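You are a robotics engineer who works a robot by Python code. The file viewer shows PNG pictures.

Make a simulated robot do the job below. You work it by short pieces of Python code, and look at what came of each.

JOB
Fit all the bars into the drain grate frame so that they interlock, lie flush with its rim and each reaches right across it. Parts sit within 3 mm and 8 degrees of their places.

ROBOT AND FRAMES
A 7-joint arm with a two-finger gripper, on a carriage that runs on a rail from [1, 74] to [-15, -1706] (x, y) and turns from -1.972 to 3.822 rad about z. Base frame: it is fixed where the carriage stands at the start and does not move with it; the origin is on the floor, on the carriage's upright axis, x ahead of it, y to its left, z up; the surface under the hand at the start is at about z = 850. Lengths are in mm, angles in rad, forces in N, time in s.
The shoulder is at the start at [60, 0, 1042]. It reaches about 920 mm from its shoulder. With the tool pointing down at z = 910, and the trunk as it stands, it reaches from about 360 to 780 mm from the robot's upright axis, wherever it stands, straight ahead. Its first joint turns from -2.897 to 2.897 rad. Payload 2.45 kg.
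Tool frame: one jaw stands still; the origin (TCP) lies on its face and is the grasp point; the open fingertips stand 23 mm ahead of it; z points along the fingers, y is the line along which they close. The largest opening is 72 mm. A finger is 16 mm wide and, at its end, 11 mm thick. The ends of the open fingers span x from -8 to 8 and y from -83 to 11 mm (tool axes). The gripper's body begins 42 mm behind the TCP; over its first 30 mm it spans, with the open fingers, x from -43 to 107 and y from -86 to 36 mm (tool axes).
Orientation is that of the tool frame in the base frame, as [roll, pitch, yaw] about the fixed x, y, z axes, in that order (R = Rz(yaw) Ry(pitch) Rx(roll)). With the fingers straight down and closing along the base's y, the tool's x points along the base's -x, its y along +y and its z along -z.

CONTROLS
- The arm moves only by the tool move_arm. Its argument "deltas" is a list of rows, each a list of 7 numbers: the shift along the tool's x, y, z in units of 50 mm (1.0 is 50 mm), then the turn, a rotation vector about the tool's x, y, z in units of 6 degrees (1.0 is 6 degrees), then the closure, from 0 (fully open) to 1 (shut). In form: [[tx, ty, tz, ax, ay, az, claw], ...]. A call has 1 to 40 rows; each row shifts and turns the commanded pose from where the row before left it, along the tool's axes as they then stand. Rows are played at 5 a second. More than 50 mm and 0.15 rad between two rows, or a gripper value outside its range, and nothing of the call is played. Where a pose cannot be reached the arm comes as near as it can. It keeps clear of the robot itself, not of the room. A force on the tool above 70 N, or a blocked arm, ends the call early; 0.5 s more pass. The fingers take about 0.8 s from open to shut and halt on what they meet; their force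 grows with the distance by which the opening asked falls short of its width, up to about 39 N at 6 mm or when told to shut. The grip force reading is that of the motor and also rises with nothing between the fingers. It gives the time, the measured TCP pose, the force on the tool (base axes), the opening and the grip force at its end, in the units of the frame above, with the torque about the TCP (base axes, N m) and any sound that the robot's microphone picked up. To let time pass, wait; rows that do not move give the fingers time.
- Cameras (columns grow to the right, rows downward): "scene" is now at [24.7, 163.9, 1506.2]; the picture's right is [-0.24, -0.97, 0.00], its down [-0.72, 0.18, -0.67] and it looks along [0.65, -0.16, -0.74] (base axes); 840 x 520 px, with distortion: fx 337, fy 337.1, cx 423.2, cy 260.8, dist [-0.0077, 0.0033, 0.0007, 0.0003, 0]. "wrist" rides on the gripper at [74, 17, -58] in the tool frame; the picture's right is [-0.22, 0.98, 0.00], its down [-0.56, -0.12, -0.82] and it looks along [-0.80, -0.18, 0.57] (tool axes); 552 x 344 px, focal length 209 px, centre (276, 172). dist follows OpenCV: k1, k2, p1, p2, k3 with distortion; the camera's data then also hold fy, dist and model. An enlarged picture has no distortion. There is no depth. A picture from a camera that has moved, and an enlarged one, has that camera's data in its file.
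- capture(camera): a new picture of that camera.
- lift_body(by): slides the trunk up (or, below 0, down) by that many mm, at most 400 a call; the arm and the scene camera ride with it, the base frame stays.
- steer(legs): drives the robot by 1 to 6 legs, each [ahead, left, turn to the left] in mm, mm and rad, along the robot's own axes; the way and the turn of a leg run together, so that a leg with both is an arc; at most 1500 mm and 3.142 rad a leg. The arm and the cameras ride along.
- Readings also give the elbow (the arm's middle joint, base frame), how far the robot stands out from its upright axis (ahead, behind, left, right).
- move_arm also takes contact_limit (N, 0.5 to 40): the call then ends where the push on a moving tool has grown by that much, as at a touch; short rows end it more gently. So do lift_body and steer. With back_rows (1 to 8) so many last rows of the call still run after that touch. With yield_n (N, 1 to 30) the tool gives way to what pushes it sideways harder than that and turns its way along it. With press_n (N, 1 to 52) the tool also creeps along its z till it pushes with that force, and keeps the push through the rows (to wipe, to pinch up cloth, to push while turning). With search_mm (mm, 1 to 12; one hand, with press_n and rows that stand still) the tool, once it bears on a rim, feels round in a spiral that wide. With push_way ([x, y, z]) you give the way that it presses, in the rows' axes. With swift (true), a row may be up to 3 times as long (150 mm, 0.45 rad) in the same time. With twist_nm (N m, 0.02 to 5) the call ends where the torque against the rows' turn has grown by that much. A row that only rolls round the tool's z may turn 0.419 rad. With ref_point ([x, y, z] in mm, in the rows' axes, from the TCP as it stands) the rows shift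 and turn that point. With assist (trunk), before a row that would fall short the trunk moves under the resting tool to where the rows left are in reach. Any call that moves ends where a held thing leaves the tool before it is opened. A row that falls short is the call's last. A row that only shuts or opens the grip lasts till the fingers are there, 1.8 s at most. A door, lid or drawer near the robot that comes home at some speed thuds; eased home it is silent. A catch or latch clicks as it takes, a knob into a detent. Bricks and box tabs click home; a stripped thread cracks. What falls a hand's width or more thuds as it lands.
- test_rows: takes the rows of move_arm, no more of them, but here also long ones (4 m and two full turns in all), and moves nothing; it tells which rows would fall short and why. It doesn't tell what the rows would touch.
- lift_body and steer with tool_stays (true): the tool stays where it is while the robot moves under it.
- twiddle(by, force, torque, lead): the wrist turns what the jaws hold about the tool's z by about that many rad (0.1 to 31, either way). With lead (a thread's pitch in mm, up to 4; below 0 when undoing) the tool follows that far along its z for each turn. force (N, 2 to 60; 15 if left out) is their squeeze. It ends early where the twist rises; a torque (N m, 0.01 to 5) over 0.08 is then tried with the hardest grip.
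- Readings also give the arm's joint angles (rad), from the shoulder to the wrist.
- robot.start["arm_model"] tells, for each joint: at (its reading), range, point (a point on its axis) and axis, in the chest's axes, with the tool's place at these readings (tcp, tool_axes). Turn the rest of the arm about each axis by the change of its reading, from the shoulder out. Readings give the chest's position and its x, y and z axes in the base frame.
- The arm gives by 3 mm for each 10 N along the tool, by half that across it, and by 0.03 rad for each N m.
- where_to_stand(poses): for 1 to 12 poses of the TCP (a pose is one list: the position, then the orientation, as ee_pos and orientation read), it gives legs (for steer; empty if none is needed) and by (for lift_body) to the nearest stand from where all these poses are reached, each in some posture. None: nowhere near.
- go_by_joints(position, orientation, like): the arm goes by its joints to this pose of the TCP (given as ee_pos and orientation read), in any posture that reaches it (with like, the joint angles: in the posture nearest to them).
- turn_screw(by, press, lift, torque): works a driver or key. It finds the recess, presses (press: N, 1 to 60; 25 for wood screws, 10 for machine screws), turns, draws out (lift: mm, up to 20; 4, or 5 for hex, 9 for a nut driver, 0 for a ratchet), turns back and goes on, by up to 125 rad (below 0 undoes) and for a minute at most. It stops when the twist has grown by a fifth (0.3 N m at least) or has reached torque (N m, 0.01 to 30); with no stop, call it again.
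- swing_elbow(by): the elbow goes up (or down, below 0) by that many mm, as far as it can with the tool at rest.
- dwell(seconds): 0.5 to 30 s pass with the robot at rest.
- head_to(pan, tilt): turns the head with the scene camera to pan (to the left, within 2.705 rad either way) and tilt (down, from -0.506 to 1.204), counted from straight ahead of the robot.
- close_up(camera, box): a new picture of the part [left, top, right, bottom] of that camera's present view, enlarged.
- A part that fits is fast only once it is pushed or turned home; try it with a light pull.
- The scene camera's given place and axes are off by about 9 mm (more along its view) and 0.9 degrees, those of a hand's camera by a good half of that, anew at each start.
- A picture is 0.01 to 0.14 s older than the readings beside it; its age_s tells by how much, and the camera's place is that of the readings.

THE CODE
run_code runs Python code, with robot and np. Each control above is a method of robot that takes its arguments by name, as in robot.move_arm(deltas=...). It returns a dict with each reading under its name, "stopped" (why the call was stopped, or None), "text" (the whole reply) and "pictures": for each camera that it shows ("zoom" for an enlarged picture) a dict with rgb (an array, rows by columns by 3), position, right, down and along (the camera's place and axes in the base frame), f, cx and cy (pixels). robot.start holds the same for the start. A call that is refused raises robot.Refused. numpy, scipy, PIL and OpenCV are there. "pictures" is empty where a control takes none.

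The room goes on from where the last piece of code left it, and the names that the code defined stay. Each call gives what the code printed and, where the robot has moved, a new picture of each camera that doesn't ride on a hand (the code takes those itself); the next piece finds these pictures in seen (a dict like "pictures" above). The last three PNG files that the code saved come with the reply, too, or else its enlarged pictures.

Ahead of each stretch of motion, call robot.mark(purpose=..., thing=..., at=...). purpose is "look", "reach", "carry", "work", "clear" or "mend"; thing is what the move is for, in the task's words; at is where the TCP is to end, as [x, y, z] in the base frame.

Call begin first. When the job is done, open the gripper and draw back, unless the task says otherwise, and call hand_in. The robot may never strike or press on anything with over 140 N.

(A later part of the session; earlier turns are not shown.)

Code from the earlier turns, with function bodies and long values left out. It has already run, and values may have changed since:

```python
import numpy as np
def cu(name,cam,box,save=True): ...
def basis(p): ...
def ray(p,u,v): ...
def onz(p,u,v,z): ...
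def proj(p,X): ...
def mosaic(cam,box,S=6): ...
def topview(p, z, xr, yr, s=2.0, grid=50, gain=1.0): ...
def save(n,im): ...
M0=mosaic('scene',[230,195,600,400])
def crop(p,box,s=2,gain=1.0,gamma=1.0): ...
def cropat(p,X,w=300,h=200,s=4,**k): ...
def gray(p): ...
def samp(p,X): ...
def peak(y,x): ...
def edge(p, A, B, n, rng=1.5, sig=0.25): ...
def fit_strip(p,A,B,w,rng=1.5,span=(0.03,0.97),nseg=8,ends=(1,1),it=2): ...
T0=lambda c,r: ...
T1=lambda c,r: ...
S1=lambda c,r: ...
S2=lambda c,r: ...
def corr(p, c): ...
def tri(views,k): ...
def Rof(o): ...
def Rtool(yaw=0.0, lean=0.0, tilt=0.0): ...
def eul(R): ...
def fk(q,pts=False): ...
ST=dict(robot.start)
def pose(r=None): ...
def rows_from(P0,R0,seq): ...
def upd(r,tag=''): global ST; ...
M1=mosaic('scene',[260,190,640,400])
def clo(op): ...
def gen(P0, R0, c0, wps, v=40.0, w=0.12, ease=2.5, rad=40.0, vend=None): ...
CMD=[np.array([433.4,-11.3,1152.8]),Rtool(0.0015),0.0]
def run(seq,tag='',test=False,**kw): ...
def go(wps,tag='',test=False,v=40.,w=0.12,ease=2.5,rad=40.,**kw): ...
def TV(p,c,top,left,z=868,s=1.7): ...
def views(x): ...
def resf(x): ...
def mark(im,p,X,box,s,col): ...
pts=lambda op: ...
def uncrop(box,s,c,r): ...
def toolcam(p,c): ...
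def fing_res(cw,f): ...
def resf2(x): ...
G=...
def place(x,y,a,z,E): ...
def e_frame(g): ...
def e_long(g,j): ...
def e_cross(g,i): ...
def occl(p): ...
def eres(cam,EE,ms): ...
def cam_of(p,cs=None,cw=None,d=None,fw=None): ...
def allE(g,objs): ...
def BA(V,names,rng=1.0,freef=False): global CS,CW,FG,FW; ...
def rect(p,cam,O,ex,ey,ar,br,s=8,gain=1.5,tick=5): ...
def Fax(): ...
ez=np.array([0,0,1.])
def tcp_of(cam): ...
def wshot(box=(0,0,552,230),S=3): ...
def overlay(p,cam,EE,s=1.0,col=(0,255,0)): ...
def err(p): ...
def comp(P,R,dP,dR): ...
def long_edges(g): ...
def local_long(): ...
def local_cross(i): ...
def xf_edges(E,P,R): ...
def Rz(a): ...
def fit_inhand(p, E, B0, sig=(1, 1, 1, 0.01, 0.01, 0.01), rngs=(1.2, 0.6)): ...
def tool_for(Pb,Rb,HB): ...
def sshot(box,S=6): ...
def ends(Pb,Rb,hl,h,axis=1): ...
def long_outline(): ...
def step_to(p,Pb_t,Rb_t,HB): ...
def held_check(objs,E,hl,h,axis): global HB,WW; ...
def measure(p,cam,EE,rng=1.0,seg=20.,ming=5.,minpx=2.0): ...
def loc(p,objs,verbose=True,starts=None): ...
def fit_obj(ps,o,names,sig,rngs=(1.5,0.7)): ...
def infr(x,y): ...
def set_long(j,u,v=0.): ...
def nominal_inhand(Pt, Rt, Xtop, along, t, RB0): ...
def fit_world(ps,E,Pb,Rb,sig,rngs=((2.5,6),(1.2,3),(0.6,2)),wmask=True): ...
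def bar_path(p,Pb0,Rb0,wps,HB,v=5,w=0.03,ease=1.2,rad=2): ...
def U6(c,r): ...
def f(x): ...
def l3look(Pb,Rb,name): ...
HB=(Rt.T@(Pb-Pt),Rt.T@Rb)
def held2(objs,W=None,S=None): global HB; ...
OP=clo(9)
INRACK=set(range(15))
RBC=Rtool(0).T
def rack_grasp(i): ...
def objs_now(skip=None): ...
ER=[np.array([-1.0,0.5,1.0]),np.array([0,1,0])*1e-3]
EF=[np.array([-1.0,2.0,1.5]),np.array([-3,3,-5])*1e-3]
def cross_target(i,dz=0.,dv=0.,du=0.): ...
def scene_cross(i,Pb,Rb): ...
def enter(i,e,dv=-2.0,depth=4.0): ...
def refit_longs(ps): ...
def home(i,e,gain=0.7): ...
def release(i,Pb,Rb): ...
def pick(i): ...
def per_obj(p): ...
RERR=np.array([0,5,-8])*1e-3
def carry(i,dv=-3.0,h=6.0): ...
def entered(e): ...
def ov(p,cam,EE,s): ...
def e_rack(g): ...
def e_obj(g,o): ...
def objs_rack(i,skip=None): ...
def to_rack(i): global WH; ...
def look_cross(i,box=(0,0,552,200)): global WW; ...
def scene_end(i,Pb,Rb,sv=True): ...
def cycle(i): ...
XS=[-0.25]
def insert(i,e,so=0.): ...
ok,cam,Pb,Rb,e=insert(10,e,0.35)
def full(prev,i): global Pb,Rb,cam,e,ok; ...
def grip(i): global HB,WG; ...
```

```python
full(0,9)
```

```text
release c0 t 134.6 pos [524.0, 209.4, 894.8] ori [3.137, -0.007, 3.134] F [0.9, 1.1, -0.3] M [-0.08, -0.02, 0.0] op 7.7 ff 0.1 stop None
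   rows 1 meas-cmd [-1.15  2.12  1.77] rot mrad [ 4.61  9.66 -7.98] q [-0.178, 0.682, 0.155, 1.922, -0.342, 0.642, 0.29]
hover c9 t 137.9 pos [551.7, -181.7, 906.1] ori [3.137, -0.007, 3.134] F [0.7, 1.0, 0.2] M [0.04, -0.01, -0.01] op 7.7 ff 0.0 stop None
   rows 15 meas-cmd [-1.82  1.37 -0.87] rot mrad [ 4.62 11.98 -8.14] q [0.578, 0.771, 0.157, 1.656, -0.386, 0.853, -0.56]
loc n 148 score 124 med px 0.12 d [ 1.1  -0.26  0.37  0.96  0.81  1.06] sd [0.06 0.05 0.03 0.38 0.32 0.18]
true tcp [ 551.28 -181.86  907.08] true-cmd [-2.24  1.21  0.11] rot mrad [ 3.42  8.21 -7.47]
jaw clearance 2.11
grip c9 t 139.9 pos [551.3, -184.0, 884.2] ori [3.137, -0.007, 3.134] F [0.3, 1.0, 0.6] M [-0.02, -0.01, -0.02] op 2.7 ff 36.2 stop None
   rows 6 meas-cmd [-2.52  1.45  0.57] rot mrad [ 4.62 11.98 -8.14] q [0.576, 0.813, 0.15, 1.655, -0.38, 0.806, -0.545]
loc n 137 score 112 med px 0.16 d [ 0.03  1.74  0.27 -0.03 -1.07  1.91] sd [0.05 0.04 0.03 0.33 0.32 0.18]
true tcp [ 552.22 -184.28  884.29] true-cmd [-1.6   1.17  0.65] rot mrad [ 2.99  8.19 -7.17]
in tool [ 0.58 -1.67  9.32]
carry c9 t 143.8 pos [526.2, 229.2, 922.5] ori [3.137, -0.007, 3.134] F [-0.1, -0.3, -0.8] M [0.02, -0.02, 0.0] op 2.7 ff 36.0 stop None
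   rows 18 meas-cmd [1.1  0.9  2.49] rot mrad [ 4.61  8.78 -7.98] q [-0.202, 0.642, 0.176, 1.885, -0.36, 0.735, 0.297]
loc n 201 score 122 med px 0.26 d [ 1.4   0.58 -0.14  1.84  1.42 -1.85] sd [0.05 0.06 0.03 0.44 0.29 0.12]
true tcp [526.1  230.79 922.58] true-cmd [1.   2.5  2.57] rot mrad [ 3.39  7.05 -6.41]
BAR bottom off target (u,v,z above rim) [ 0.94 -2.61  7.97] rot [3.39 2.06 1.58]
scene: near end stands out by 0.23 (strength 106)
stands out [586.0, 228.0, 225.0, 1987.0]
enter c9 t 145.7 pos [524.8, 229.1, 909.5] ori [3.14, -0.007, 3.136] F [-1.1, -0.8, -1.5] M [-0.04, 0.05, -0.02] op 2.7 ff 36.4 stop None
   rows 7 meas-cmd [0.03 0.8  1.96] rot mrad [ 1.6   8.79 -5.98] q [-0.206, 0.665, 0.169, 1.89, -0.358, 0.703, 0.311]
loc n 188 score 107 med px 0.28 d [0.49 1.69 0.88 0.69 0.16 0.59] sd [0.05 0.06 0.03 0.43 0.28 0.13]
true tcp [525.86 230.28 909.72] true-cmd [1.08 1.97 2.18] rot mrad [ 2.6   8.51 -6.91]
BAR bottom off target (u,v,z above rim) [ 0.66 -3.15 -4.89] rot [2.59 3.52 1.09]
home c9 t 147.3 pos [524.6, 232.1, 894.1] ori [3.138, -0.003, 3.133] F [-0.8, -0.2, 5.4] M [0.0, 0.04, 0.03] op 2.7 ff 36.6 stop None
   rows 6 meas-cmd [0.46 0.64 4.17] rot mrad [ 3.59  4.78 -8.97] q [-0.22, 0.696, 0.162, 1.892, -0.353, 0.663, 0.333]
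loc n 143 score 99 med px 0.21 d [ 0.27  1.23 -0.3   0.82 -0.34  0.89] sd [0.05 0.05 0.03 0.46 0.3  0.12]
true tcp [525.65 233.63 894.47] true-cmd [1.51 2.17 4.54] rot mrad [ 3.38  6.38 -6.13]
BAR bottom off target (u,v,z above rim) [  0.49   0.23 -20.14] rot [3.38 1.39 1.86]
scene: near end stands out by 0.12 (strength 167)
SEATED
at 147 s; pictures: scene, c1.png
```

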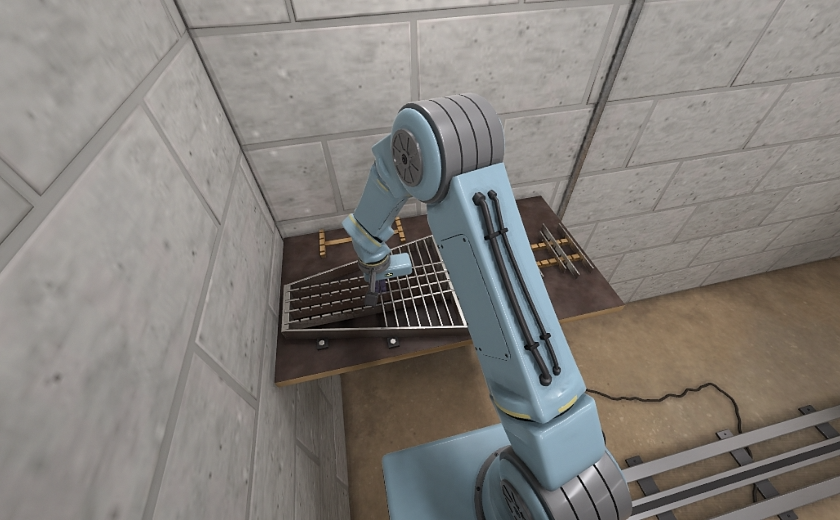

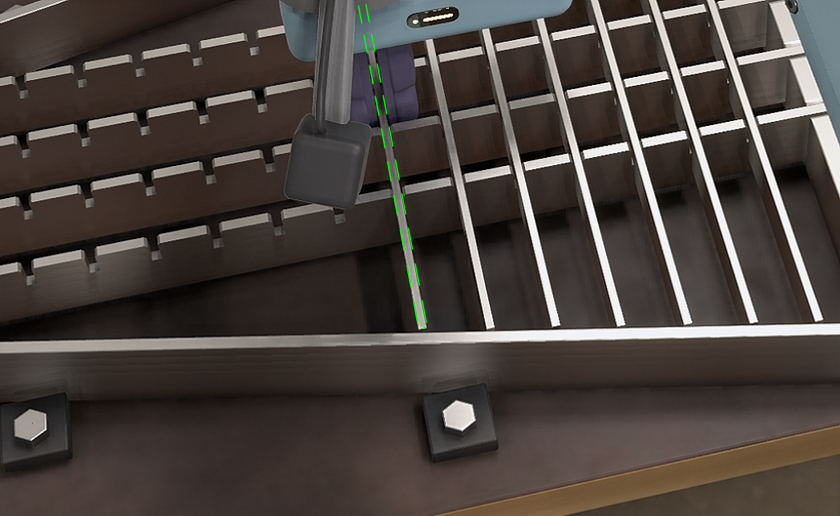

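```python
XS[0]=0.5
full(9,6)
```

```text
release c9 t 148.2 pos [524.4, 232.5, 893.0] ori [3.138, -0.003, 3.133] F [0.0, -1.0, -0.6] M [0.0, 0.0, 0.01] op 7.8 ff 0.1 stop None
   rows 1 meas-cmd [0.38 1.07 1.57] rot mrad [ 3.59  4.78 -8.97] q [-0.222, 0.695, 0.161, 1.895, -0.353, 0.66, 0.335]
hover c6 t 151.4 pos [551.3, -117.5, 908.4] ori [3.138, -0.005, 3.133] F [0.2, 0.0, -0.4] M [-0.01, 0.0, 0.01] op 7.8 ff 0.0 stop None
   rows 14 meas-cmd [-2.72 -0.58  1.43] rot mrad [ 3.62  9.99 -9.27] q [0.478, 0.726, 0.164, 1.756, -0.377, 0.789, -0.421]
loc n 137 score 107 med px 0.15 d [-0.44  1.51 -0.05 -1.03 -0.4  -0.09] sd [0.05 0.06 0.03 0.43 0.31 0.16]
true tcp [ 552.85 -117.8   907.97] true-cmd [-1.17 -0.88  1.01] rot mrad [ 4.28  8.01 -6.34]
jaw clearance 0.03
grip c6 t 153.3 pos [551.5, -117.3, 881.9] ori [3.14, -0.003, 3.133] F [-0.3, -2.2, 0.3] M [-0.01, -0.02, 0.04] op 3.2 ff 36.3 stop None
   rows 6 meas-cmd [-2.5   1.06 -1.46] rot mrad [ 1.61  7.99 -9.27] q [0.469, 0.77, 0.154, 1.765, -0.37, 0.73, -0.393]
loc n 123 score 101 med px 0.14 d [-1.55  0.54  1.49 -0.78  1.59  1.65] sd [0.05 0.05 0.03 0.38 0.31 0.16]
true tcp [ 552.68 -117.68  883.56] true-cmd [-1.32  0.69  0.2 ] rot mrad [ 2.67  7.75 -7.37]
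in tool [ 0.55 -1.67  8.59]
carry c6 t 157.1 pos [525.2, 252.0, 920.9] ori [3.138, -0.005, 3.133] F [0.5, 0.5, -1.4] M [0.0, -0.03, -0.03] op 2.8 ff 35.9 stop None
   rows 17 meas-cmd [0.47 0.96 1.62] rot mrad [ 3.6   7.23 -8.98] q [-0.244, 0.656, 0.176, 1.857, -0.363, 0.75, 0.332]
loc n 203 score 125 med px 0.27 d [ 0.28  0.45 -0.72  2.24 -0.06  0.58] sd [0.05 0.06 0.03 0.41 0.27 0.12]
true tcp [526.13 252.54 920.73] true-cmd [1.4  1.5  1.44] rot mrad [ 3.82  7.25 -6.28]
BAR bottom off target (u,v,z above rim) [ 0.84 -3.88  6.84] rot [3.82 2.26 1.71]
scene: near end stands out by 0.27 (strength 112)
stands out [586.0, 228.0, 241.0, 1987.0]
enter c6 t 158.5 pos [525.3, 254.2, 910.0] ori [3.138, -0.005, 3.133] F [-1.1, 0.6, -0.9] M [0.02, 0.02, -0.04] op 2.8 ff 36.1 stop None
   rows 6 meas-cmd [0.83 1.88 2.06] rot mrad [ 3.6   7.23 -8.98] q [-0.255, 0.677, 0.171, 1.859, -0.361, 0.724, 0.347]
loc n 197 score 126 med px 0.24 d [ 1.3   0.34 -0.29  0.93  0.54  0.96] sd [0.05 0.05 0.03 0.4  0.26 0.11]
true tcp [525.83 255.08 910.28] true-cmd [1.36 2.75 2.34] rot mrad [ 3.78  7.64 -6.27]
BAR bottom off target (u,v,z above rim) [ 0.51 -1.35 -3.6 ] rot [3.78 2.66 1.72]
home c6 t 160.0 pos [524.3, 254.0, 895.2] ori [3.136, -0.003, 3.133] F [-0.3, 1.9, 8.8] M [-0.01, 0.05, -0.02] op 2.8 ff 35.8 stop None
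   rows 6 meas-cmd [0.33 0.32 6.15] rot mrad [ 5.6   5.22 -8.97] q [-0.262, 0.707, 0.162, 1.866, -0.354, 0.679, 0.367]
loc n 139 score 97 med px 0.21 d [ 1.21 -0.09 -0.53  0.5  -0.46  0.3 ] sd [0.05 0.06 0.03 0.48 0.31 0.13]
true tcp [525.18 255.87 893.76] true-cmd [1.21 2.19 4.71] rot mrad [ 5.14  6.11 -6.02]
BAR bottom off target (u,v,z above rim) [ -0.1   -0.52 -20.13] rot [5.14 1.13 1.97]
scene: near end stands out by 0.15 (strength 172)
SEATED
at 160 s; pictures: scene, c1.png
```

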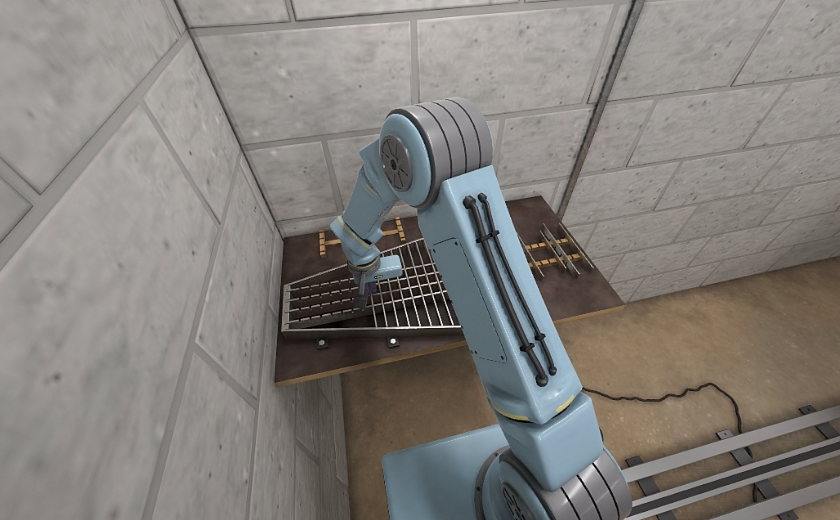

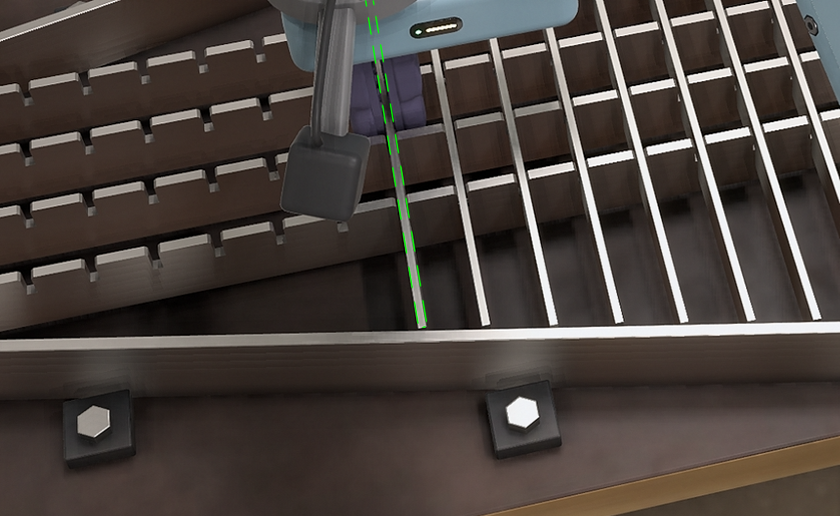

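```python
XS[0]=1.1; EF[0][1]=2.0
full(6,12)
```

```text
release c6 t 160.7 pos [523.7, 254.6, 890.6] ori [-3.14, -0.006, 3.134] F [0.7, 1.3, 0.3] M [0.02, 0.01, 0.0] op 8.3 ff 0.0 stop None
   rows 1 meas-cmd [-0.22  0.64  0.05] rot mrad [-1.58  8.25 -7.97] q [-0.269, 0.712, 0.155, 1.862, -0.36, 0.682, 0.372]
hover c12 t 164.4 pos [549.7, -248.6, 907.0] ori [3.141, -0.006, 3.137] F [0.1, 0.1, 0.6] M [0.0, 0.01, -0.01] op 8.3 ff 0.1 stop None
   rows 17 meas-cmd [-3.34  0.59  0.03] rot mrad [ 0.6 11.  -5.2] q [0.688, 0.833, 0.182, 1.511, -0.443, 0.955, -0.682]
loc n 79 score 64 med px 0.15 d [-0.78  1.65  0.03  0.03 -0.07  0.69] sd [0.1  0.11 0.06 0.79 0.66 0.36]
true tcp [ 550.3  -249.18  907.76] true-cmd [-2.74  0.01  0.8 ] rot mrad [-0.44 10.2  -5.79]
jaw clearance 0.91
grip c12 t 166.4 pos [551.0, -249.8, 882.4] ori [-3.14, -0.006, 3.137] F [0.4, -0.4, -0.1] M [-0.03, 0.02, -0.01] op 2.6 ff 36.0 stop None
   rows 6 meas-cmd [-2.48  1.23 -1.03] rot mrad [-1.59 11.   -5.2 ] q [0.682, 0.874, 0.175, 1.51, -0.436, 0.908, -0.663]
loc n 74 score 64 med px 0.13 d [-0.8  -0.24  1.1   0.31  0.49 -0.12] sd [0.09 0.07 0.05 0.59 0.58 0.32]
true tcp [ 552.07 -250.46  883.41] true-cmd [-1.41  0.57 -0.02] rot mrad [-0.67 10.02 -5.79]
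in tool [ 0.92 -1.67  8.45]
carry c12 t 170.8 pos [525.0, 276.2, 918.3] ori [-3.141, -0.007, 3.133] F [0.1, -0.3, -0.7] M [-0.01, 0.02, -0.03] op 2.6 ff 35.9 stop None
   rows 20 meas-cmd [ 0.3   1.64 -0.84] rot mrad [-0.58  6.98 -8.97] q [-0.297, 0.674, 0.171, 1.819, -0.372, 0.777, 0.367]
loc n 210 score 129 med px 0.28 d [ 0.3   0.96 -0.06  1.83 -0.71 -0.18] sd [0.05 0.06 0.03 0.4  0.28 0.12]
true tcp [526.14 276.83 919.49] true-cmd [1.45 2.27 0.35] rot mrad [-0.88  7.09 -5.66]
BAR bottom off target (u,v,z above rim) [ 0.29 -2.75  5.75] rot [-0.88  2.09  2.34]
scene: near end stands out by 0.02 (strength 117)
stands out [586.0, 228.0, 267.0, 1987.0]
enter c12 t 172.2 pos [524.5, 277.1, 910.5] ori [-3.141, -0.007, 3.133] F [-0.7, 0.3, -0.9] M [0.01, 0.02, -0.04] op 2.6 ff 36.1 stop None
   rows 6 meas-cmd [0.01 2.38 1.61] rot mrad [-0.58  6.98 -8.97] q [-0.3, 0.691, 0.168, 1.822, -0.368, 0.754, 0.379]
loc n 201 score 129 med px 0.24 d [ 0.07 -0.09  0.66  0.76  1.25 -1.31] sd [0.04 0.05 0.03 0.38 0.26 0.11]
true tcp [525.76 278.01 910.62] true-cmd [1.27 3.29 1.73] rot mrad [-1.18  7.27 -5.86]
BAR bottom off target (u,v,z above rim) [-0.11 -1.59 -3.12] rot [-1.18  2.26  2.14]
home c12 t 173.6 pos [525.3, 277.9, 892.7] ori [3.138, -0.006, 3.137] F [-2.2, -0.7, 9.0] M [-0.05, -0.2, 0.0] op 2.6 ff 36.5 stop None
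   rows 6 meas-cmd [0.69 1.59 3.2 ] rot mrad [ 3.59  5.97 -4.98] q [-0.307, 0.723, 0.162, 1.826, -0.361, 0.71, 0.398]
loc n 138 score 95 med px 0.22 d [ 0.74  1.33  0.77  1.23 -0.92  0.43] sd [0.05 0.06 0.03 0.48 0.32 0.13]
true tcp [525.68 279.66 893.64] true-cmd [1.08 3.36 4.14] rot mrad [ 2.33  5.98 -5.47]
BAR bottom off target (u,v,z above rim) [ -0.16   0.16 -20.1 ] rot [2.33 0.99 2.53]
scene: near end stands out by 0.06 (strength 141)
SEATED
at 174 s; pictures: scene, c1.png
```

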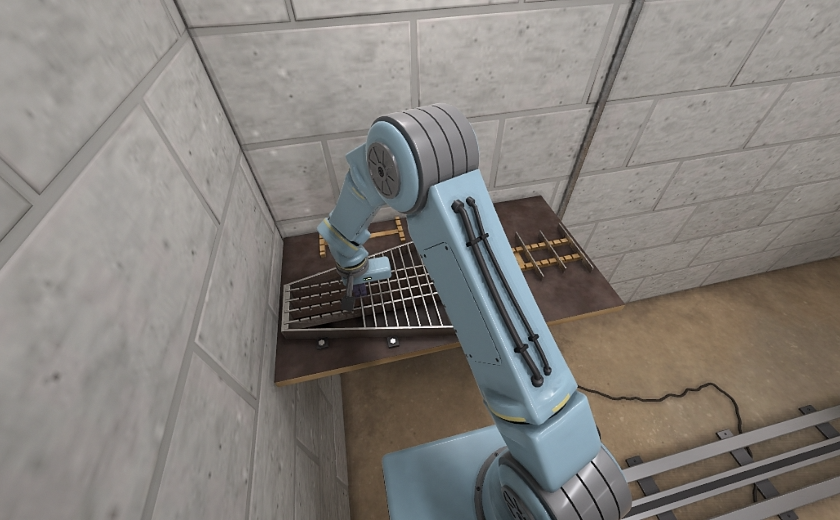

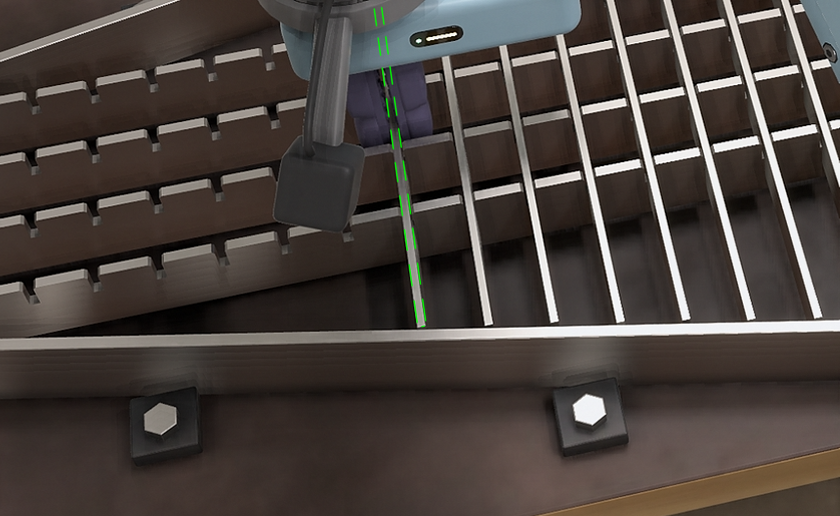

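```python
full(12,3)
```

```text
release c12 t 174.3 pos [523.4, 278.1, 890.9] ori [3.14, -0.005, 3.134] F [-0.2, 0.4, -0.6] M [-0.01, -0.04, 0.01] op 8.1 ff 0.1 stop None
   rows 1 meas-cmd [-0.88  1.9  -0.1 ] rot mrad [ 1.59  4.97 -7.98] q [-0.309, 0.724, 0.161, 1.833, -0.36, 0.7, 0.401]
hover c3 t 177.2 pos [557.8, -50.1, 907.7] ori [3.137, -0.004, 3.136] F [-0.7, -0.1, -0.7] M [0.0, 0.0, -0.03] op 8.1 ff 0.0 stop None
   rows 13 meas-cmd [-1.24  0.47  0.73] rot mrad [ 4.6   8.99 -6.29] q [0.367, 0.705, 0.187, 1.806, -0.394, 0.761, -0.26]
loc n 116 score 78 med px 0.21 d [-0.75  0.96  0.75  0.64  0.39  1.18] sd [0.06 0.07 0.03 0.47 0.33 0.15]
true tcp [559.79 -49.7  908.01] true-cmd [0.75 0.87 1.04] rot mrad [ 3.36 10.23 -4.9 ]
jaw clearance 1.79
grip c3 t 179.2 pos [557.8, -51.9, 883.9] ori [3.141, -0.007, 3.134] F [-0.2, -0.3, -0.7] M [-0.03, 0.01, -0.05] op 2.8 ff 36.0 stop None
   rows 6 meas-cmd [-0.64  0.89  0.55] rot mrad [ 0.62 12.   -8.29] q [0.361, 0.747, 0.175, 1.813, -0.389, 0.703, -0.237]
loc n 101 score 67 med px 0.25 d [-0.91  0.47 -0.45  0.1   0.39  0.72] sd [0.05 0.06 0.03 0.45 0.32 0.16]
true tcp [559.31 -51.68 884.4 ] true-cmd [0.86 1.12 1.05] rot mrad [ 2.87 10.41 -5.93]
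in tool [ 2.13 -1.67  9.44]
carry c3 t 182.6 pos [527.6, 298.6, 922.1] ori [3.138, -0.008, 3.136] F [0.1, 1.4, -0.5] M [0.01, -0.03, 0.04] op 2.8 ff 36.4 stop None
   rows 16 meas-cmd [1.51 1.28 1.97] rot mrad [ 3.59  7.57 -5.99] q [-0.328, 0.691, 0.183, 1.772, -0.386, 0.812, 0.394]
loc n 215 score 131 med px 0.30 d [-0.19  0.97 -0.34  2.17 -0.7  -0.84] sd [0.05 0.06 0.03 0.39 0.25 0.12]
true tcp [528.58 300.07 923.06] true-cmd [2.49 2.76 2.93] rot mrad [ 1.85  7.27 -5.56]
BAR bottom off target (u,v,z above rim) [ 1.32 -2.45  8.33] rot [1.85 2.28 2.43]
scene: near end stands out by 0.07 (strength 82)
stands out [588.0, 228.0, 290.0, 1987.0]
enter c3 t 184.5 pos [527.9, 298.3, 907.7] ori [3.141, -0.007, 3.133] F [-0.5, 0.0, -0.9] M [-0.02, -0.01, 0.02] op 2.8 ff 35.7 stop None
   rows 7 meas-cmd [2.34 1.13 0.41] rot mrad [ 0.6   6.58 -8.97] q [-0.332, 0.716, 0.176, 1.782, -0.38, 0.771, 0.412]
loc n 192 score 115 med px 0.28 d [ 1.27  0.93 -0.45  1.94 -0.57  0.09] sd [0.04 0.06 0.03 0.41 0.26 0.12]
true tcp [527.78 299.27 907.99] true-cmd [2.22 2.09 0.7 ] rot mrad [ 1.82  7.38 -6.35]
BAR bottom off target (u,v,z above rim) [ 0.52 -3.27 -6.73] rot [1.81 2.39 1.64]
home c3 t 185.7 pos [526.6, 299.9, 894.0] ori [3.138, -0.005, 3.134] F [3.3, 0.8, 4.4] M [0.02, 0.09, 0.0] op 2.8 ff 35.8 stop None
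   rows 5 meas-cmd [ 1.53 -0.55  2.48] rot mrad [ 3.59  4.57 -7.98] q [-0.344, 0.74, 0.169, 1.785, -0.375, 0.737, 0.433]
loc n 146 score 96 med px 0.24 d [ 0.91  0.36  0.69  2.13 -0.76  0.51] sd [0.05 0.06 0.03 0.47 0.3  0.12]
true tcp [527.13 302.19 894.44] true-cmd [2.07 1.74 2.92] rot mrad [ 1.94  4.87 -6.27]
BAR bottom off target (u,v,z above rim) [ -0.07  -0.34 -20.29] rot [ 1.95 -0.12  1.73]
scene: near end stands out by -0.02 (strength 143)
SEATED
at 186 s; pictures: scene, c1.png
```

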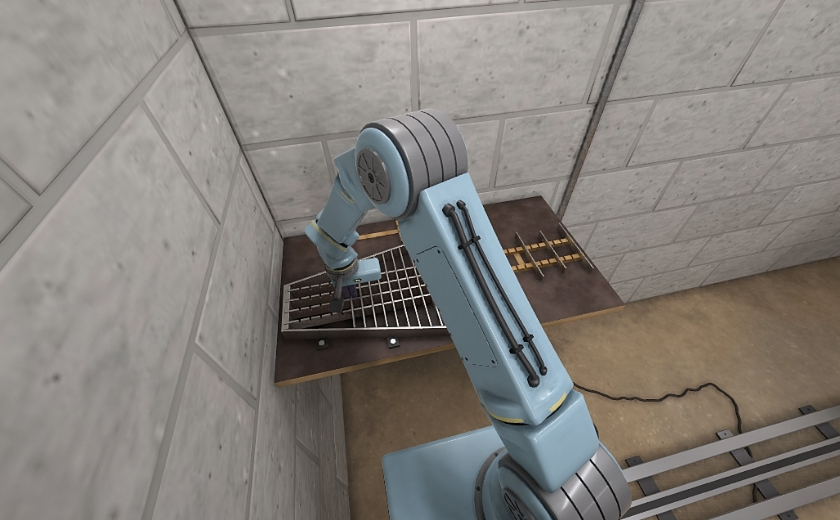

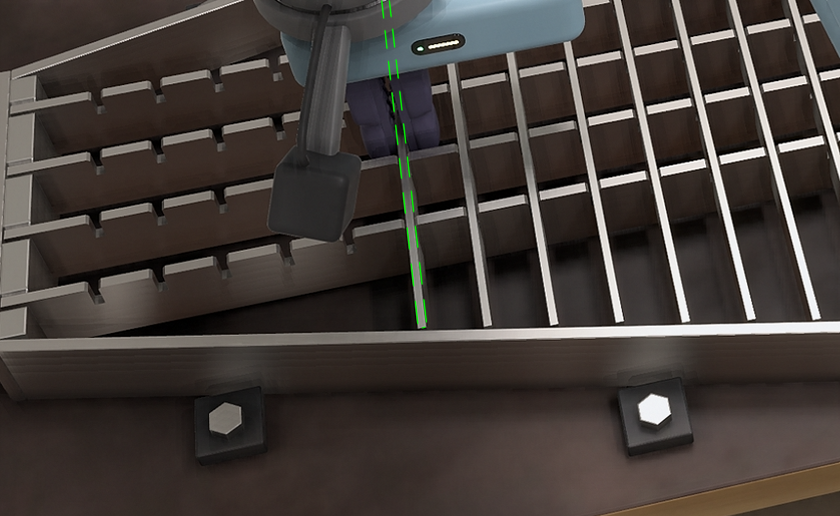

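```python
def objs_rack(i,skip=None): return ['F','R']+[f'c{j}' for j in sorted(INRACK) if j!=skip and abs(j-i)<=7]
def grip(i):
    global WG,HB
    Pg,Rg,n=rack_grasp(i); h=ER[0]; pe=np.array([0.55*h[0]+0.45*(XS[0]-2.3),0.55*h[1]+0.45*1.3,0.3*h[2]+0.3]); P,R=comp(Pg,Rg,pe,RERR)
    seq=gen(*CMD,[(P+n*2.3+ez*18,R,OP),(P+n*2.2+ez*3,R,OP),(P,R,OP)],v=9,rad=2,ease=1.5)+[(P,R,1.0)]
    r=run(seq,'grip c%d'%i)
    WG=wshot((0,0,552,230)); cam=loc(WG,objs_rack(i,i)); dP,_=err(WG); Pt,Rt=tcp_of(cam); ER[0]=np.array([XS[0]-2.3,0.7,0.5])
    a=G[f'ca{i}']; HB=nominal_inhand(Pt,Rt,[G[f'cx{i}'],G[f'cy{i}'],G['zc']],np.array([np.cos(a),np.sin(a),0]),3,RBC); print('in tool',HB[0])
    assert abs(HB[0][0])<3.6 and 6<HB[0][2]<13,'grip offset'
    return cam,Pt+Rt@HB[0],Rt@HB[1]
def pick(i):
    cam=to_rack(i); Pg,Rg,n=rack_grasp(i); c=(tcp_of(cam)[0]-Pg)@n
    if abs(c-2.3)>3 or len(WH['ms'])<25:
        save('w',ov(WH,cam,allE(G,WH['objs']),0.7)); raise RuntimeError('check hover')
    cam,Pb,Rb=grip(i)
    assert 2.3<ST['opening']<3.7, 'opening'
    return cam,Pb,Rb
def full(prev,i):
    global cam,Pb,Rb,e,ok
    release(prev,Pb,Rb)
    cam,Pb,Rb=pick(i)
    EF[0]=np.array([XS[0],EF[0][1],1.2])
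    cam,Pb,Rb,e=carry(i); o,s=scene_end(i,Pb,Rb,sv=False); print('stands out',ST['stands out'])
    assert 2.5<e[2]<9.5 and abs(e[0])<3.5 and abs(e[1]+3)<3 and abs(o-0.15)<1.0 and len(WW['ms'])>40, 'check hover over frame'
    ok,cam,Pb,Rb,e=insert(i,e,o-0.15)
    return ok
XS[0]=2.0; ER[0]=np.array([-0.8,0.6,0.5])
full(3,14)
```

```text
release c3 t 186.4 pos [526.4, 301.9, 891.9] ori [3.137, -0.012, 3.135] F [0.1, -0.3, -0.2] M [0.04, 0.03, 0.02] op 7.9 ff 0.1 stop None
   rows 1 meas-cmd [ 0.84  1.33 -1.12] rot mrad [ 4.61 11.57 -7.  ] q [-0.339, 0.745, 0.175, 1.778, -0.374, 0.747, 0.424]
hover c14 t 190.6 pos [547.9, -291.5, 905.2] ori [3.138, -0.007, 3.136] F [-1.0, 0.9, 0.2] M [0.0, 0.01, -0.02] op 7.9 ff 0.1 stop None
   rows 19 meas-cmd [-3.68  0.96 -1.27] rot mrad [ 3.61 11.99 -6.26] q [0.747, 0.888, 0.192, 1.4, -0.468, 1.028, -0.771]
loc n 59 score 51 med px 0.12 d [ 0.05  0.35  0.23 -0.57 -0.82  0.24] sd [0.1  0.12 0.12 0.8  0.78 0.48]
true tcp [ 549.72 -291.79  905.81] true-cmd [-1.86  0.67 -0.65] rot mrad [ 4.09  8.75 -4.37]
jaw clearance 2.36
grip c14 t 192.6 pos [549.7, -293.6, 883.1] ori [3.138, -0.007, 3.136] F [-0.2, -0.3, 1.1] M [-0.03, 0.02, -0.03] op 3.3 ff 35.7 stop None
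   rows 6 meas-cmd [-2.22  1.52 -0.76] rot mrad [ 3.61 11.99 -6.26] q [0.745, 0.927, 0.187, 1.396, -0.463, 0.984, -0.756]
loc n 45 score 39 med px 0.11 d [-0.66  0.67 -0.31 -0.84 -0.19  0.36] sd [0.11 0.18 0.15 1.03 0.69 0.67]
true tcp [ 550.69 -294.18  882.82] true-cmd [-1.23  0.94 -1.05] rot mrad [ 3.33  8.66 -5.97]
in tool [-0.1  -1.67  7.84]
carry c14 t 197.5 pos [525.2, 320.3, 916.9] ori [3.136, -0.007, 3.136] F [-0.6, -0.2, -0.4] M [0.01, -0.02, 0.03] op 2.6 ff 36.2 stop None
   rows 22 meas-cmd [ 2.09  0.42 -1.04] rot mrad [ 5.6   8.31 -5.99] q [-0.367, 0.71, 0.183, 1.747, -0.389, 0.815, 0.435]
loc n 205 score 123 med px 0.30 d [ 1.76  0.4   0.66  2.73 -2.36 -1.27] sd [0.05 0.06 0.03 0.39 0.26 0.13]
true tcp [525.76 321.53 918.29] true-cmd [2.65 1.66 0.35] rot mrad [ 3.66  7.58 -5.75]
BAR bottom off target (u,v,z above rim) [ 0.59 -3.99  5.14] rot [3.65 2.59 2.24]
scene: near end stands out by 0.08 (strength 84)
stands out [585.0, 228.0, 312.0, 1987.0]
enter c14 t 199.2 pos [525.1, 319.9, 907.3] ori [3.136, -0.007, 3.136] F [-0.3, 0.7, -0.8] M [-0.01, 0.03, -0.02] op 2.6 ff 36.1 stop None
   rows 6 meas-cmd [ 2.18 -1.37 -1.  ] rot mrad [ 5.6   8.31 -5.99] q [-0.37, 0.728, 0.18, 1.751, -0.386, 0.794, 0.443]
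loc n 188 score 113 med px 0.27 d [0.28 0.73 0.67 2.32 0.31 0.12] sd [0.05 0.05 0.03 0.39 0.26 0.13]
true tcp [525.73 321.97 909.06] true-cmd [2.8  0.7  0.76] rot mrad [ 3.49  7.6  -5.77]
BAR bottom off target (u,v,z above rim) [ 0.55 -3.56 -4.08] rot [3.48 2.61 2.22]
home c14 t 200.6 pos [524.5, 324.7, 891.4] ori [3.14, -0.005, 3.136] F [1.4, -3.0, 6.6] M [-0.08, 0.03, -0.03] op 2.6 ff 36.4 stop None
   rows 6 meas-cmd [ 2.1  -0.14  1.52] rot mrad [ 1.59  6.32 -5.97] q [-0.386, 0.757, 0.171, 1.749, -0.384, 0.757, 0.468]
loc n 142 score 93 med px 0.25 d [ 0.66  0.69 -0.4   0.7  -0.11  0.68] sd [0.05 0.06 0.03 0.49 0.29 0.13]
true tcp [525.06 325.79 892.93] true-cmd [2.66 0.95 3.05] rot mrad [ 1.63  5.84 -6.27]
BAR bottom off target (u,v,z above rim) [ -0.1    0.2  -20.21] rot [1.63 0.85 1.73]
scene: near end stands out by 0.03 (strength 119)
SEATED
at 201 s; pictures: scene, c1.png
```

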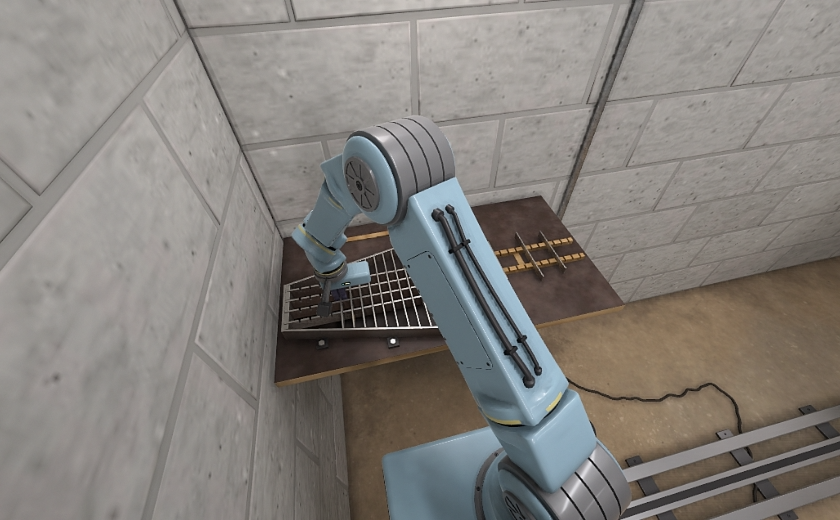

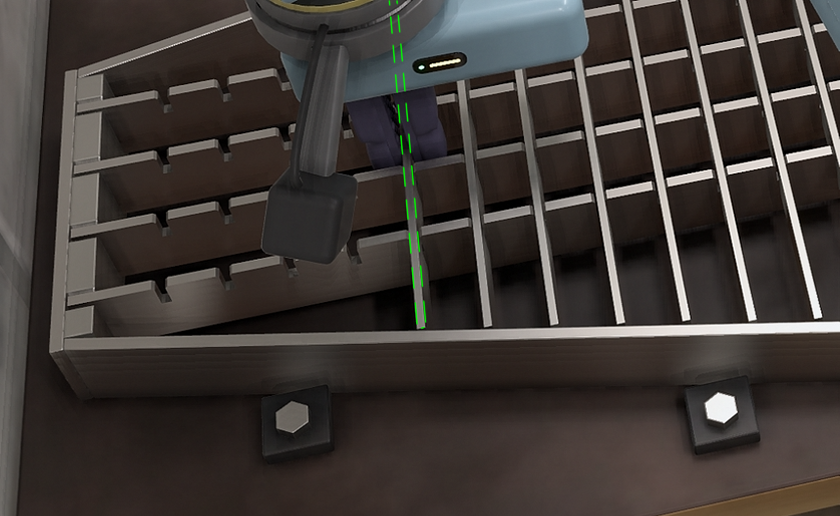

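```python
XS[0]=2.8; EF[0][1]=1.2; ER[0]=np.array([0,0.6,0.3])
full(14,8)
```

```text
release c14 t 201.5 pos [524.5, 326.4, 892.0] ori [3.139, -0.008, 3.137] F [-0.2, 0.0, 0.3] M [0.04, -0.03, -0.02] op 7.7 ff 0.1 stop None
   rows 1 meas-cmd [1.89 2.01 0.62] rot mrad [ 2.59  9.32 -4.98] q [-0.387, 0.759, 0.171, 1.749, -0.382, 0.759, 0.468]
hover c8 t 205.1 pos [549.4, -160.3, 905.7] ori [3.14, -0.009, 3.135] F [0.5, -0.3, 0.2] M [-0.02, 0.0, -0.01] op 7.7 ff 0.0 stop None
   rows 17 meas-cmd [-2.37 -0.08 -0.97] rot mrad [ 1.62 14.   -7.16] q [0.579, 0.757, 0.211, 1.695, -0.44, 0.84, -0.471]
loc n 91 score 79 med px 0.13 d [-0.75  0.26 -1.   -0.05 -1.32  0.19] sd [0.08 0.08 0.04 0.55 0.4  0.2 ]
true tcp [ 551.12 -160.    906.68] true-cmd [-0.65  0.23  0.02] rot mrad [ 2.37 11.39 -6.44]
jaw clearance 1.92
grip c8 t 207.3 pos [551.3, -162.5, 883.2] ori [3.14, -0.009, 3.135] F [0.1, 0.1, -0.4] M [0.0, 0.02, -0.03] op 3.2 ff 36.1 stop None
   rows 6 meas-cmd [-0.59  0.13 -0.46] rot mrad [ 1.62 14.   -7.16] q [0.574, 0.799, 0.201, 1.695, -0.436, 0.789, -0.452]
loc n 80 score 70 med px 0.17 d [ 0.46 -0.03  0.75 -0.71  0.41  1.07] sd [0.08 0.06 0.04 0.43 0.45 0.18]
true tcp [ 551.53 -162.47  883.46] true-cmd [-0.36  0.16 -0.2 ] rot mrad [ 2.27 11.19 -6.28]
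in tool [-0.27 -1.67  8.49]
carry c8 t 211.5 pos [524.3, 345.0, 918.9] ori [3.138, -0.009, 3.135] F [0.7, 0.2, -0.9] M [0.0, -0.02, -0.01] op 3.2 ff 36.0 stop None
   rows 20 meas-cmd [1.96 0.53 0.31] rot mrad [ 3.6   7.79 -6.99] q [-0.403, 0.733, 0.195, 1.696, -0.41, 0.857, 0.469]
loc n 204 score 118 med px 0.31 d [ 1.68 -0.74 -0.64  2.22 -1.87  0.58] sd [0.05 0.06 0.03 0.39 0.26 0.14]
true tcp [525.72 346.59 918.98] true-cmd [3.37 2.12 0.39] rot mrad [ 1.6   7.36 -7.59]
BAR bottom off target (u,v,z above rim) [ 0.5  -2.03  5.19] rot [1.6  2.36 0.4 ]
scene: near end stands out by 0.09 (strength 76)
stands out [585.0, 228.0, 338.0, 1987.0]
enter c8 t 213.1 pos [524.1, 344.6, 908.0] ori [3.14, -0.01, 3.135] F [-0.1, 0.1, -0.9] M [0.0, -0.01, -0.03] op 3.2 ff 36.3 stop None
   rows 6 meas-cmd [ 1.92  0.7  -0.9 ] rot mrad [ 1.6   8.8  -6.98] q [-0.407, 0.749, 0.192, 1.7, -0.407, 0.834, 0.478]
loc n 184 score 108 med px 0.29 d [ 0.72  1.31 -0.44  2.45 -1.61  0.38] sd [0.05 0.06 0.03 0.42 0.29 0.15]
true tcp [525.38 347.   909.08] true-cmd [3.19 3.1  0.18] rot mrad [ 1.47  8.11 -6.89]
BAR bottom off target (u,v,z above rim) [ 0.14 -1.63 -4.71] rot [1.46 3.12 1.11]
home c8 t 214.6 pos [524.5, 347.2, 893.0] ori [3.138, -0.01, 3.135] F [-0.4, -0.4, 4.2] M [0.02, 0.01, 0.01] op 3.2 ff 36.5 stop None
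   rows 6 meas-cmd [2.44 1.68 1.9 ] rot mrad [ 3.6   8.79 -6.99] q [-0.414, 0.777, 0.185, 1.702, -0.403, 0.798, 0.496]
loc n 136 score 88 med px 0.26 d [ 1.14 -0.03 -0.41  2.24  0.06 -0.87] sd [0.05 0.06 0.03 0.51 0.31 0.15]
true tcp [525.12 348.22 893.56] true-cmd [3.06 2.69 2.46] rot mrad [ 1.69  6.82 -6.86]
BAR bottom off target (u,v,z above rim) [ -0.09  -0.4  -20.23] rot [1.69 1.82 1.13]
scene: near end stands out by 0.10 (strength 86)
SEATED
at 215 s; pictures: scene, c1.png
```

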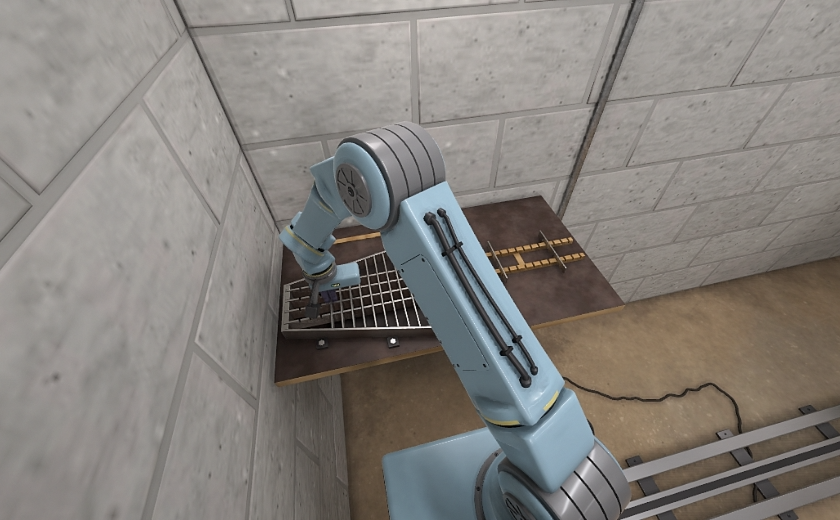

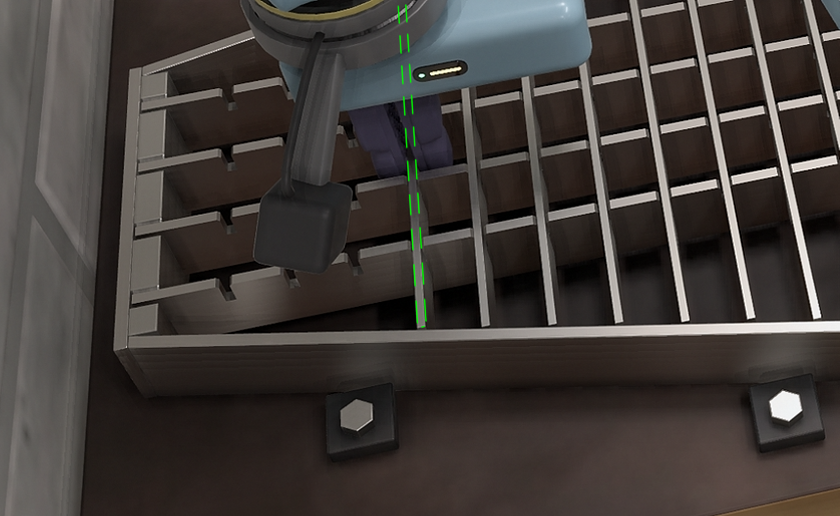

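```python
XS[0]=3.2; ER[0]=np.array([2.0,0.6,0.6])
full(8,1)
```

```text
release c8 t 215.2 pos [524.3, 347.3, 892.8] ori [3.14, -0.01, 3.135] F [0.2, -0.2, -0.3] M [-0.05, 0.0, 0.0] op 8.0 ff 0.1 stop None
   rows 1 meas-cmd [2.3  1.84 0.2 ] rot mrad [ 1.6   8.8  -6.98] q [-0.414, 0.777, 0.185, 1.703, -0.403, 0.798, 0.496]
hover c1 t 218.3 pos [553.7, -5.2, 905.1] ori [3.138, -0.01, 3.135] F [-0.7, -0.6, 0.0] M [0.02, 0.02, -0.02] op 8.0 ff 0.2 stop None
   rows 14 meas-cmd [ 2.77  0.67 -1.27] rot mrad [ 3.62 14.99 -7.24] q [0.295, 0.686, 0.202, 1.864, -0.403, 0.723, -0.143]
loc n 102 score 77 med px 0.15 d [ 0.76  1.   -0.01  0.32 -0.85  1.4 ] sd [0.08 0.08 0.04 0.46 0.45 0.14]
true tcp [553.12  -4.37 905.93] true-cmd [ 2.2   1.5  -0.44] rot mrad [ 3.41 12.27 -5.65]
jaw clearance 3.20
grip c1 t 220.5 pos [552.8, -8.3, 883.3] ori [3.137, -0.007, 3.135] F [1.0, 3.1, -0.5] M [0.07, -0.02, 0.0] op 3.5 ff 36.2 stop None
   rows 6 meas-cmd [ 1.51  0.68 -0.5 ] rot mrad [ 4.61 11.99 -7.24] q [0.295, 0.728, 0.19, 1.868, -0.398, 0.667, -0.126]
loc n 77 score 57 med px 0.16 d [ 0.12  0.53 -0.9  -0.78  1.65 -0.6 ] sd [0.08 0.06 0.04 0.42 0.53 0.18]
true tcp [553.    -8.11 883.34] true-cmd [ 1.71  0.86 -0.46] rot mrad [ 6.81 10.65 -5.37]
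in tool [ 0.05 -1.67  8.36]
carry c1 t 224.3 pos [525.9, 366.7, 918.3] ori [3.139, -0.007, 3.135] F [0.4, -0.1, 0.6] M [0.0, 0.0, 0.03] op 2.7 ff 35.3 stop None
   rows 17 meas-cmd [ 3.46  0.13 -0.16] rot mrad [ 2.59  6.31 -6.98] q [-0.436, 0.757, 0.195, 1.642, -0.417, 0.892, 0.485]
loc n 185 score 111 med px 0.29 d [ 1.17  0.38 -0.61  1.16 -1.72  1.49] sd [0.05 0.06 0.04 0.42 0.29 0.16]
true tcp [527.68 367.62 918.89] true-cmd [5.24 1.05 0.43] rot mrad [ 2.08  9.19 -8.17]
BAR bottom off target (u,v,z above rim) [ 1.93 -4.    5.23] rot [ 2.07  4.2  -0.17]
scene: near end stands out by 0.43 (strength 64)
stands out [587.0, 228.0, 359.0, 1987.0]
enter c1 t 225.9 pos [524.8, 366.4, 908.2] ori [3.139, -0.007, 3.135] F [-0.6, -1.0, 0.2] M [0.02, 0.02, -0.02] op 2.7 ff 35.9 stop None
   rows 6 meas-cmd [ 2.82 -1.58 -0.52] rot mrad [ 2.59  6.31 -6.98] q [-0.443, 0.771, 0.192, 1.648, -0.414, 0.867, 0.497]
loc n 167 score 97 med px 0.32 d [ 1.05  1.22 -0.7   1.7  -1.13  0.48] sd [0.05 0.06 0.04 0.46 0.32 0.17]
true tcp [526.25 369.18 909.5 ] true-cmd [4.27 1.21 0.77] rot mrad [ 2.41  9.31 -7.67]
BAR bottom off target (u,v,z above rim) [ 0.49 -2.44 -4.16] rot [2.4  4.32 0.33]
home c1 t 227.3 pos [525.7, 370.9, 894.2] ori [3.139, -0.007, 3.135] F [0.5, -0.9, 2.3] M [-0.04, 0.04, -0.02] op 2.7 ff 35.7 stop None
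   rows 6 meas-cmd [4.19 0.48 3.82] rot mrad [ 2.59  6.31 -6.98] q [-0.438, 0.803, 0.206, 1.649, -0.433, 0.833, 0.536]
loc n 124 score 77 med px 0.26 d [ 1.19  0.71 -0.1   0.36 -1.91 -0.3 ] sd [0.05 0.06 0.04 0.56 0.36 0.17]
true tcp [525.89 371.73 893.19] true-cmd [4.37 1.31 2.81] rot mrad [ 2.09  7.47 -7.82]
BAR bottom off target (u,v,z above rim) [  0.16   0.1  -20.47] rot [2.08 2.48 0.17]
scene: near end stands out by 0.31 (strength 103)
SEATED
at 227 s; pictures: scene, c1.png
```

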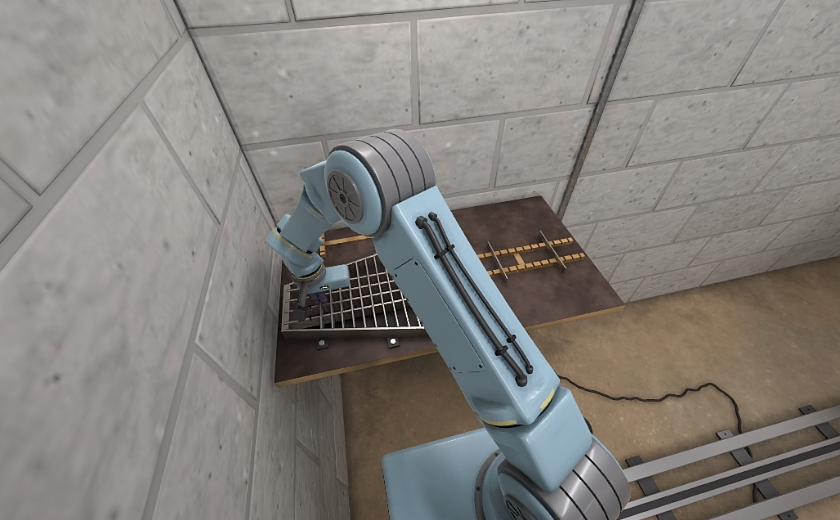

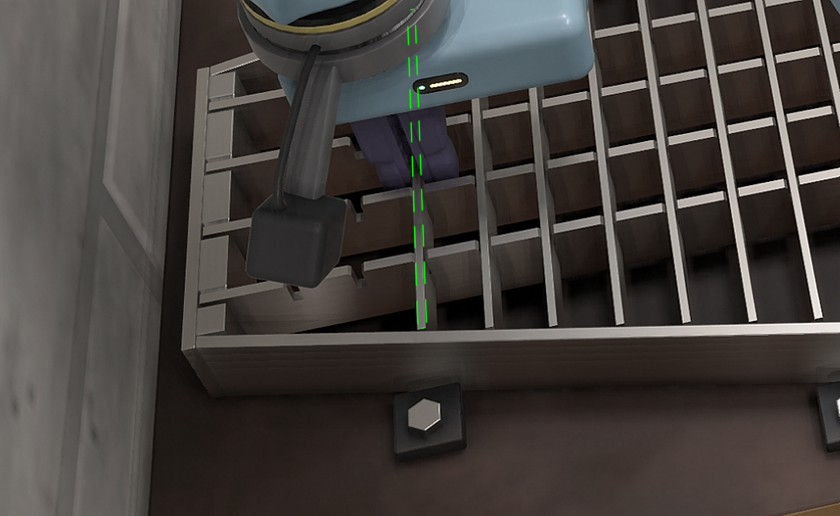

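```python
XS[0]=4.3; ER[0]=np.array([1.0,0.6,0.0])
full(1,11)
save('c2',np.concatenate([rect(W,cam_of(W),[0,480+0.0076*525,0],[1,-0.0076,0],ez,(540,810),(850,950),4.5,1.3,10) for W in(WW,M1,M0)],0))
```

```text
release c1 t 228.0 pos [526.3, 372.5, 892.0] ori [3.139, -0.007, 3.135] F [0.0, -0.6, 0.0] M [-0.01, 0.01, -0.01] op 8.1 ff 0.1 stop None
   rows 1 meas-cmd [4.71 2.21 0.12] rot mrad [ 2.59  6.31 -6.98] q [-0.44, 0.805, 0.206, 1.646, -0.433, 0.836, 0.536]
hover c11 t 232.2 pos [548.7, -226.0, 906.4] ori [3.139, -0.007, 3.135] F [-0.2, 0.1, -1.1] M [-0.01, 0.01, -0.04] op 8.1 ff 0.1 stop None
   rows 19 meas-cmd [-1.58  0.35 -0.57] rot mrad [ 2.61 11.99 -7.07] q [0.674, 0.815, 0.209, 1.566, -0.459, 0.925, -0.616]
loc n 45 score 40 med px 0.13 d [-0.27  0.13  0.68  0.12 -0.1  -1.77] sd [0.14 0.21 0.15 1.24 0.94 0.5 ]
true tcp [ 549.98 -225.93  906.6 ] true-cmd [-0.3   0.42 -0.37] rot mrad [ 3.01 12.57 -7.37]
jaw clearance 2.11
grip c11 t 234.2 pos [549.5, -227.5, 883.6] ori [3.14, -0.009, 3.135] F [0.8, -1.9, 0.4] M [-0.01, -0.01, 0.02] op 3.0 ff 36.0 stop None
   rows 6 meas-cmd [-1.03  1.37 -0.18] rot mrad [ 1.62 14.   -7.07] q [0.67, 0.853, 0.201, 1.566, -0.456, 0.878, -0.595]
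loc n 32 score 30 med px 0.10 d [-0.13  0.46  0.45  0.34 -0.26 -0.09] sd [0.36 0.28 0.18 1.74 1.1  0.44]
true tcp [ 550.89 -228.04  883.99] true-cmd [0.36 0.83 0.21] rot mrad [ 1.4  13.1  -7.95]
in tool [-0.45 -1.67  9.02]
carry c11 t 239.2 pos [523.2, 392.0, 918.2] ori [3.138, -0.017, 3.135] F [-1.1, 0.2, -0.9] M [-0.01, -0.01, -0.02] op 3.0 ff 35.9 stop None
   rows 23 meas-cmd [ 2.17  1.32 -0.91] rot mrad [ 3.62 13.88 -7.01] q [-0.473, 0.78, 0.206, 1.592, -0.431, 0.934, 0.511]
loc n 174 score 108 med px 0.28 d [ 0.15  0.21 -0.45  1.19 -2.41  0.61] sd [0.06 0.06 0.04 0.43 0.32 0.18]
true tcp [524.02 392.57 918.79] true-cmd [ 2.99  1.89 -0.32] rot mrad [ 1.83 14.56 -8.63]
BAR bottom off target (u,v,z above rim) [-1.6  -2.11  4.47] rot [ 1.8   9.56 -0.64]
scene: near end stands out by 0.18 (strength 67)
stands out [585.0, 228.0, 385.0, 1987.0]
enter c11 t 240.5 pos [525.4, 392.8, 911.0] ori [3.138, -0.017, 3.135] F [1.1, 0.3, -0.4] M [0.0, 0.0, -0.01] op 3.0 ff 36.3 stop None
   rows 5 meas-cmd [3.61 2.61 0.86] rot mrad [ 3.62 13.88 -7.01] q [-0.475, 0.798, 0.204, 1.587, -0.431, 0.92, 0.515]
loc n 159 score 96 med px 0.28 d [-0.25 -0.36 -0.25  2.31 -1.78 -0.09] sd [0.06 0.06 0.04 0.44 0.34 0.19]
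true tcp [525.99 393.46 910.44] true-cmd [4.2  3.27 0.3 ] rot mrad [ 1.77 13.97 -8.12]
BAR bottom off target (u,v,z above rim) [ 0.38 -1.21 -3.88] rot [ 1.74  8.98 -0.13]
home c11 t 242.0 pos [524.1, 391.4, 894.7] ori [3.138, -0.009, 3.136] F [3.4, -1.1, 1.4] M [0.01, -0.09, -0.01] op 3.0 ff 36.3 stop None
   rows 6 meas-cmd [ 2.69 -0.    3.18] rot mrad [ 3.59  5.88 -5.99] q [-0.471, 0.826, 0.213, 1.595, -0.443, 0.874, 0.552]
loc n 105 score 65 med px 0.26 d [ 1.07  0.29  0.09  1.65 -2.    0.09] sd [0.06 0.07 0.05 0.64 0.44 0.21]
true tcp [525.71 394.24 894.  ] true-cmd [4.3  2.84 2.49] rot mrad [ 2.78  9.17 -8.3 ]
BAR bottom off target (u,v,z above rim) [  0.24  -0.4  -20.31] rot [ 2.76  4.18 -0.3 ]
scene: near end stands out by 0.38 (strength 83)
SEATED
at 242 s; pictures: scene, c1.png, c2.png
```

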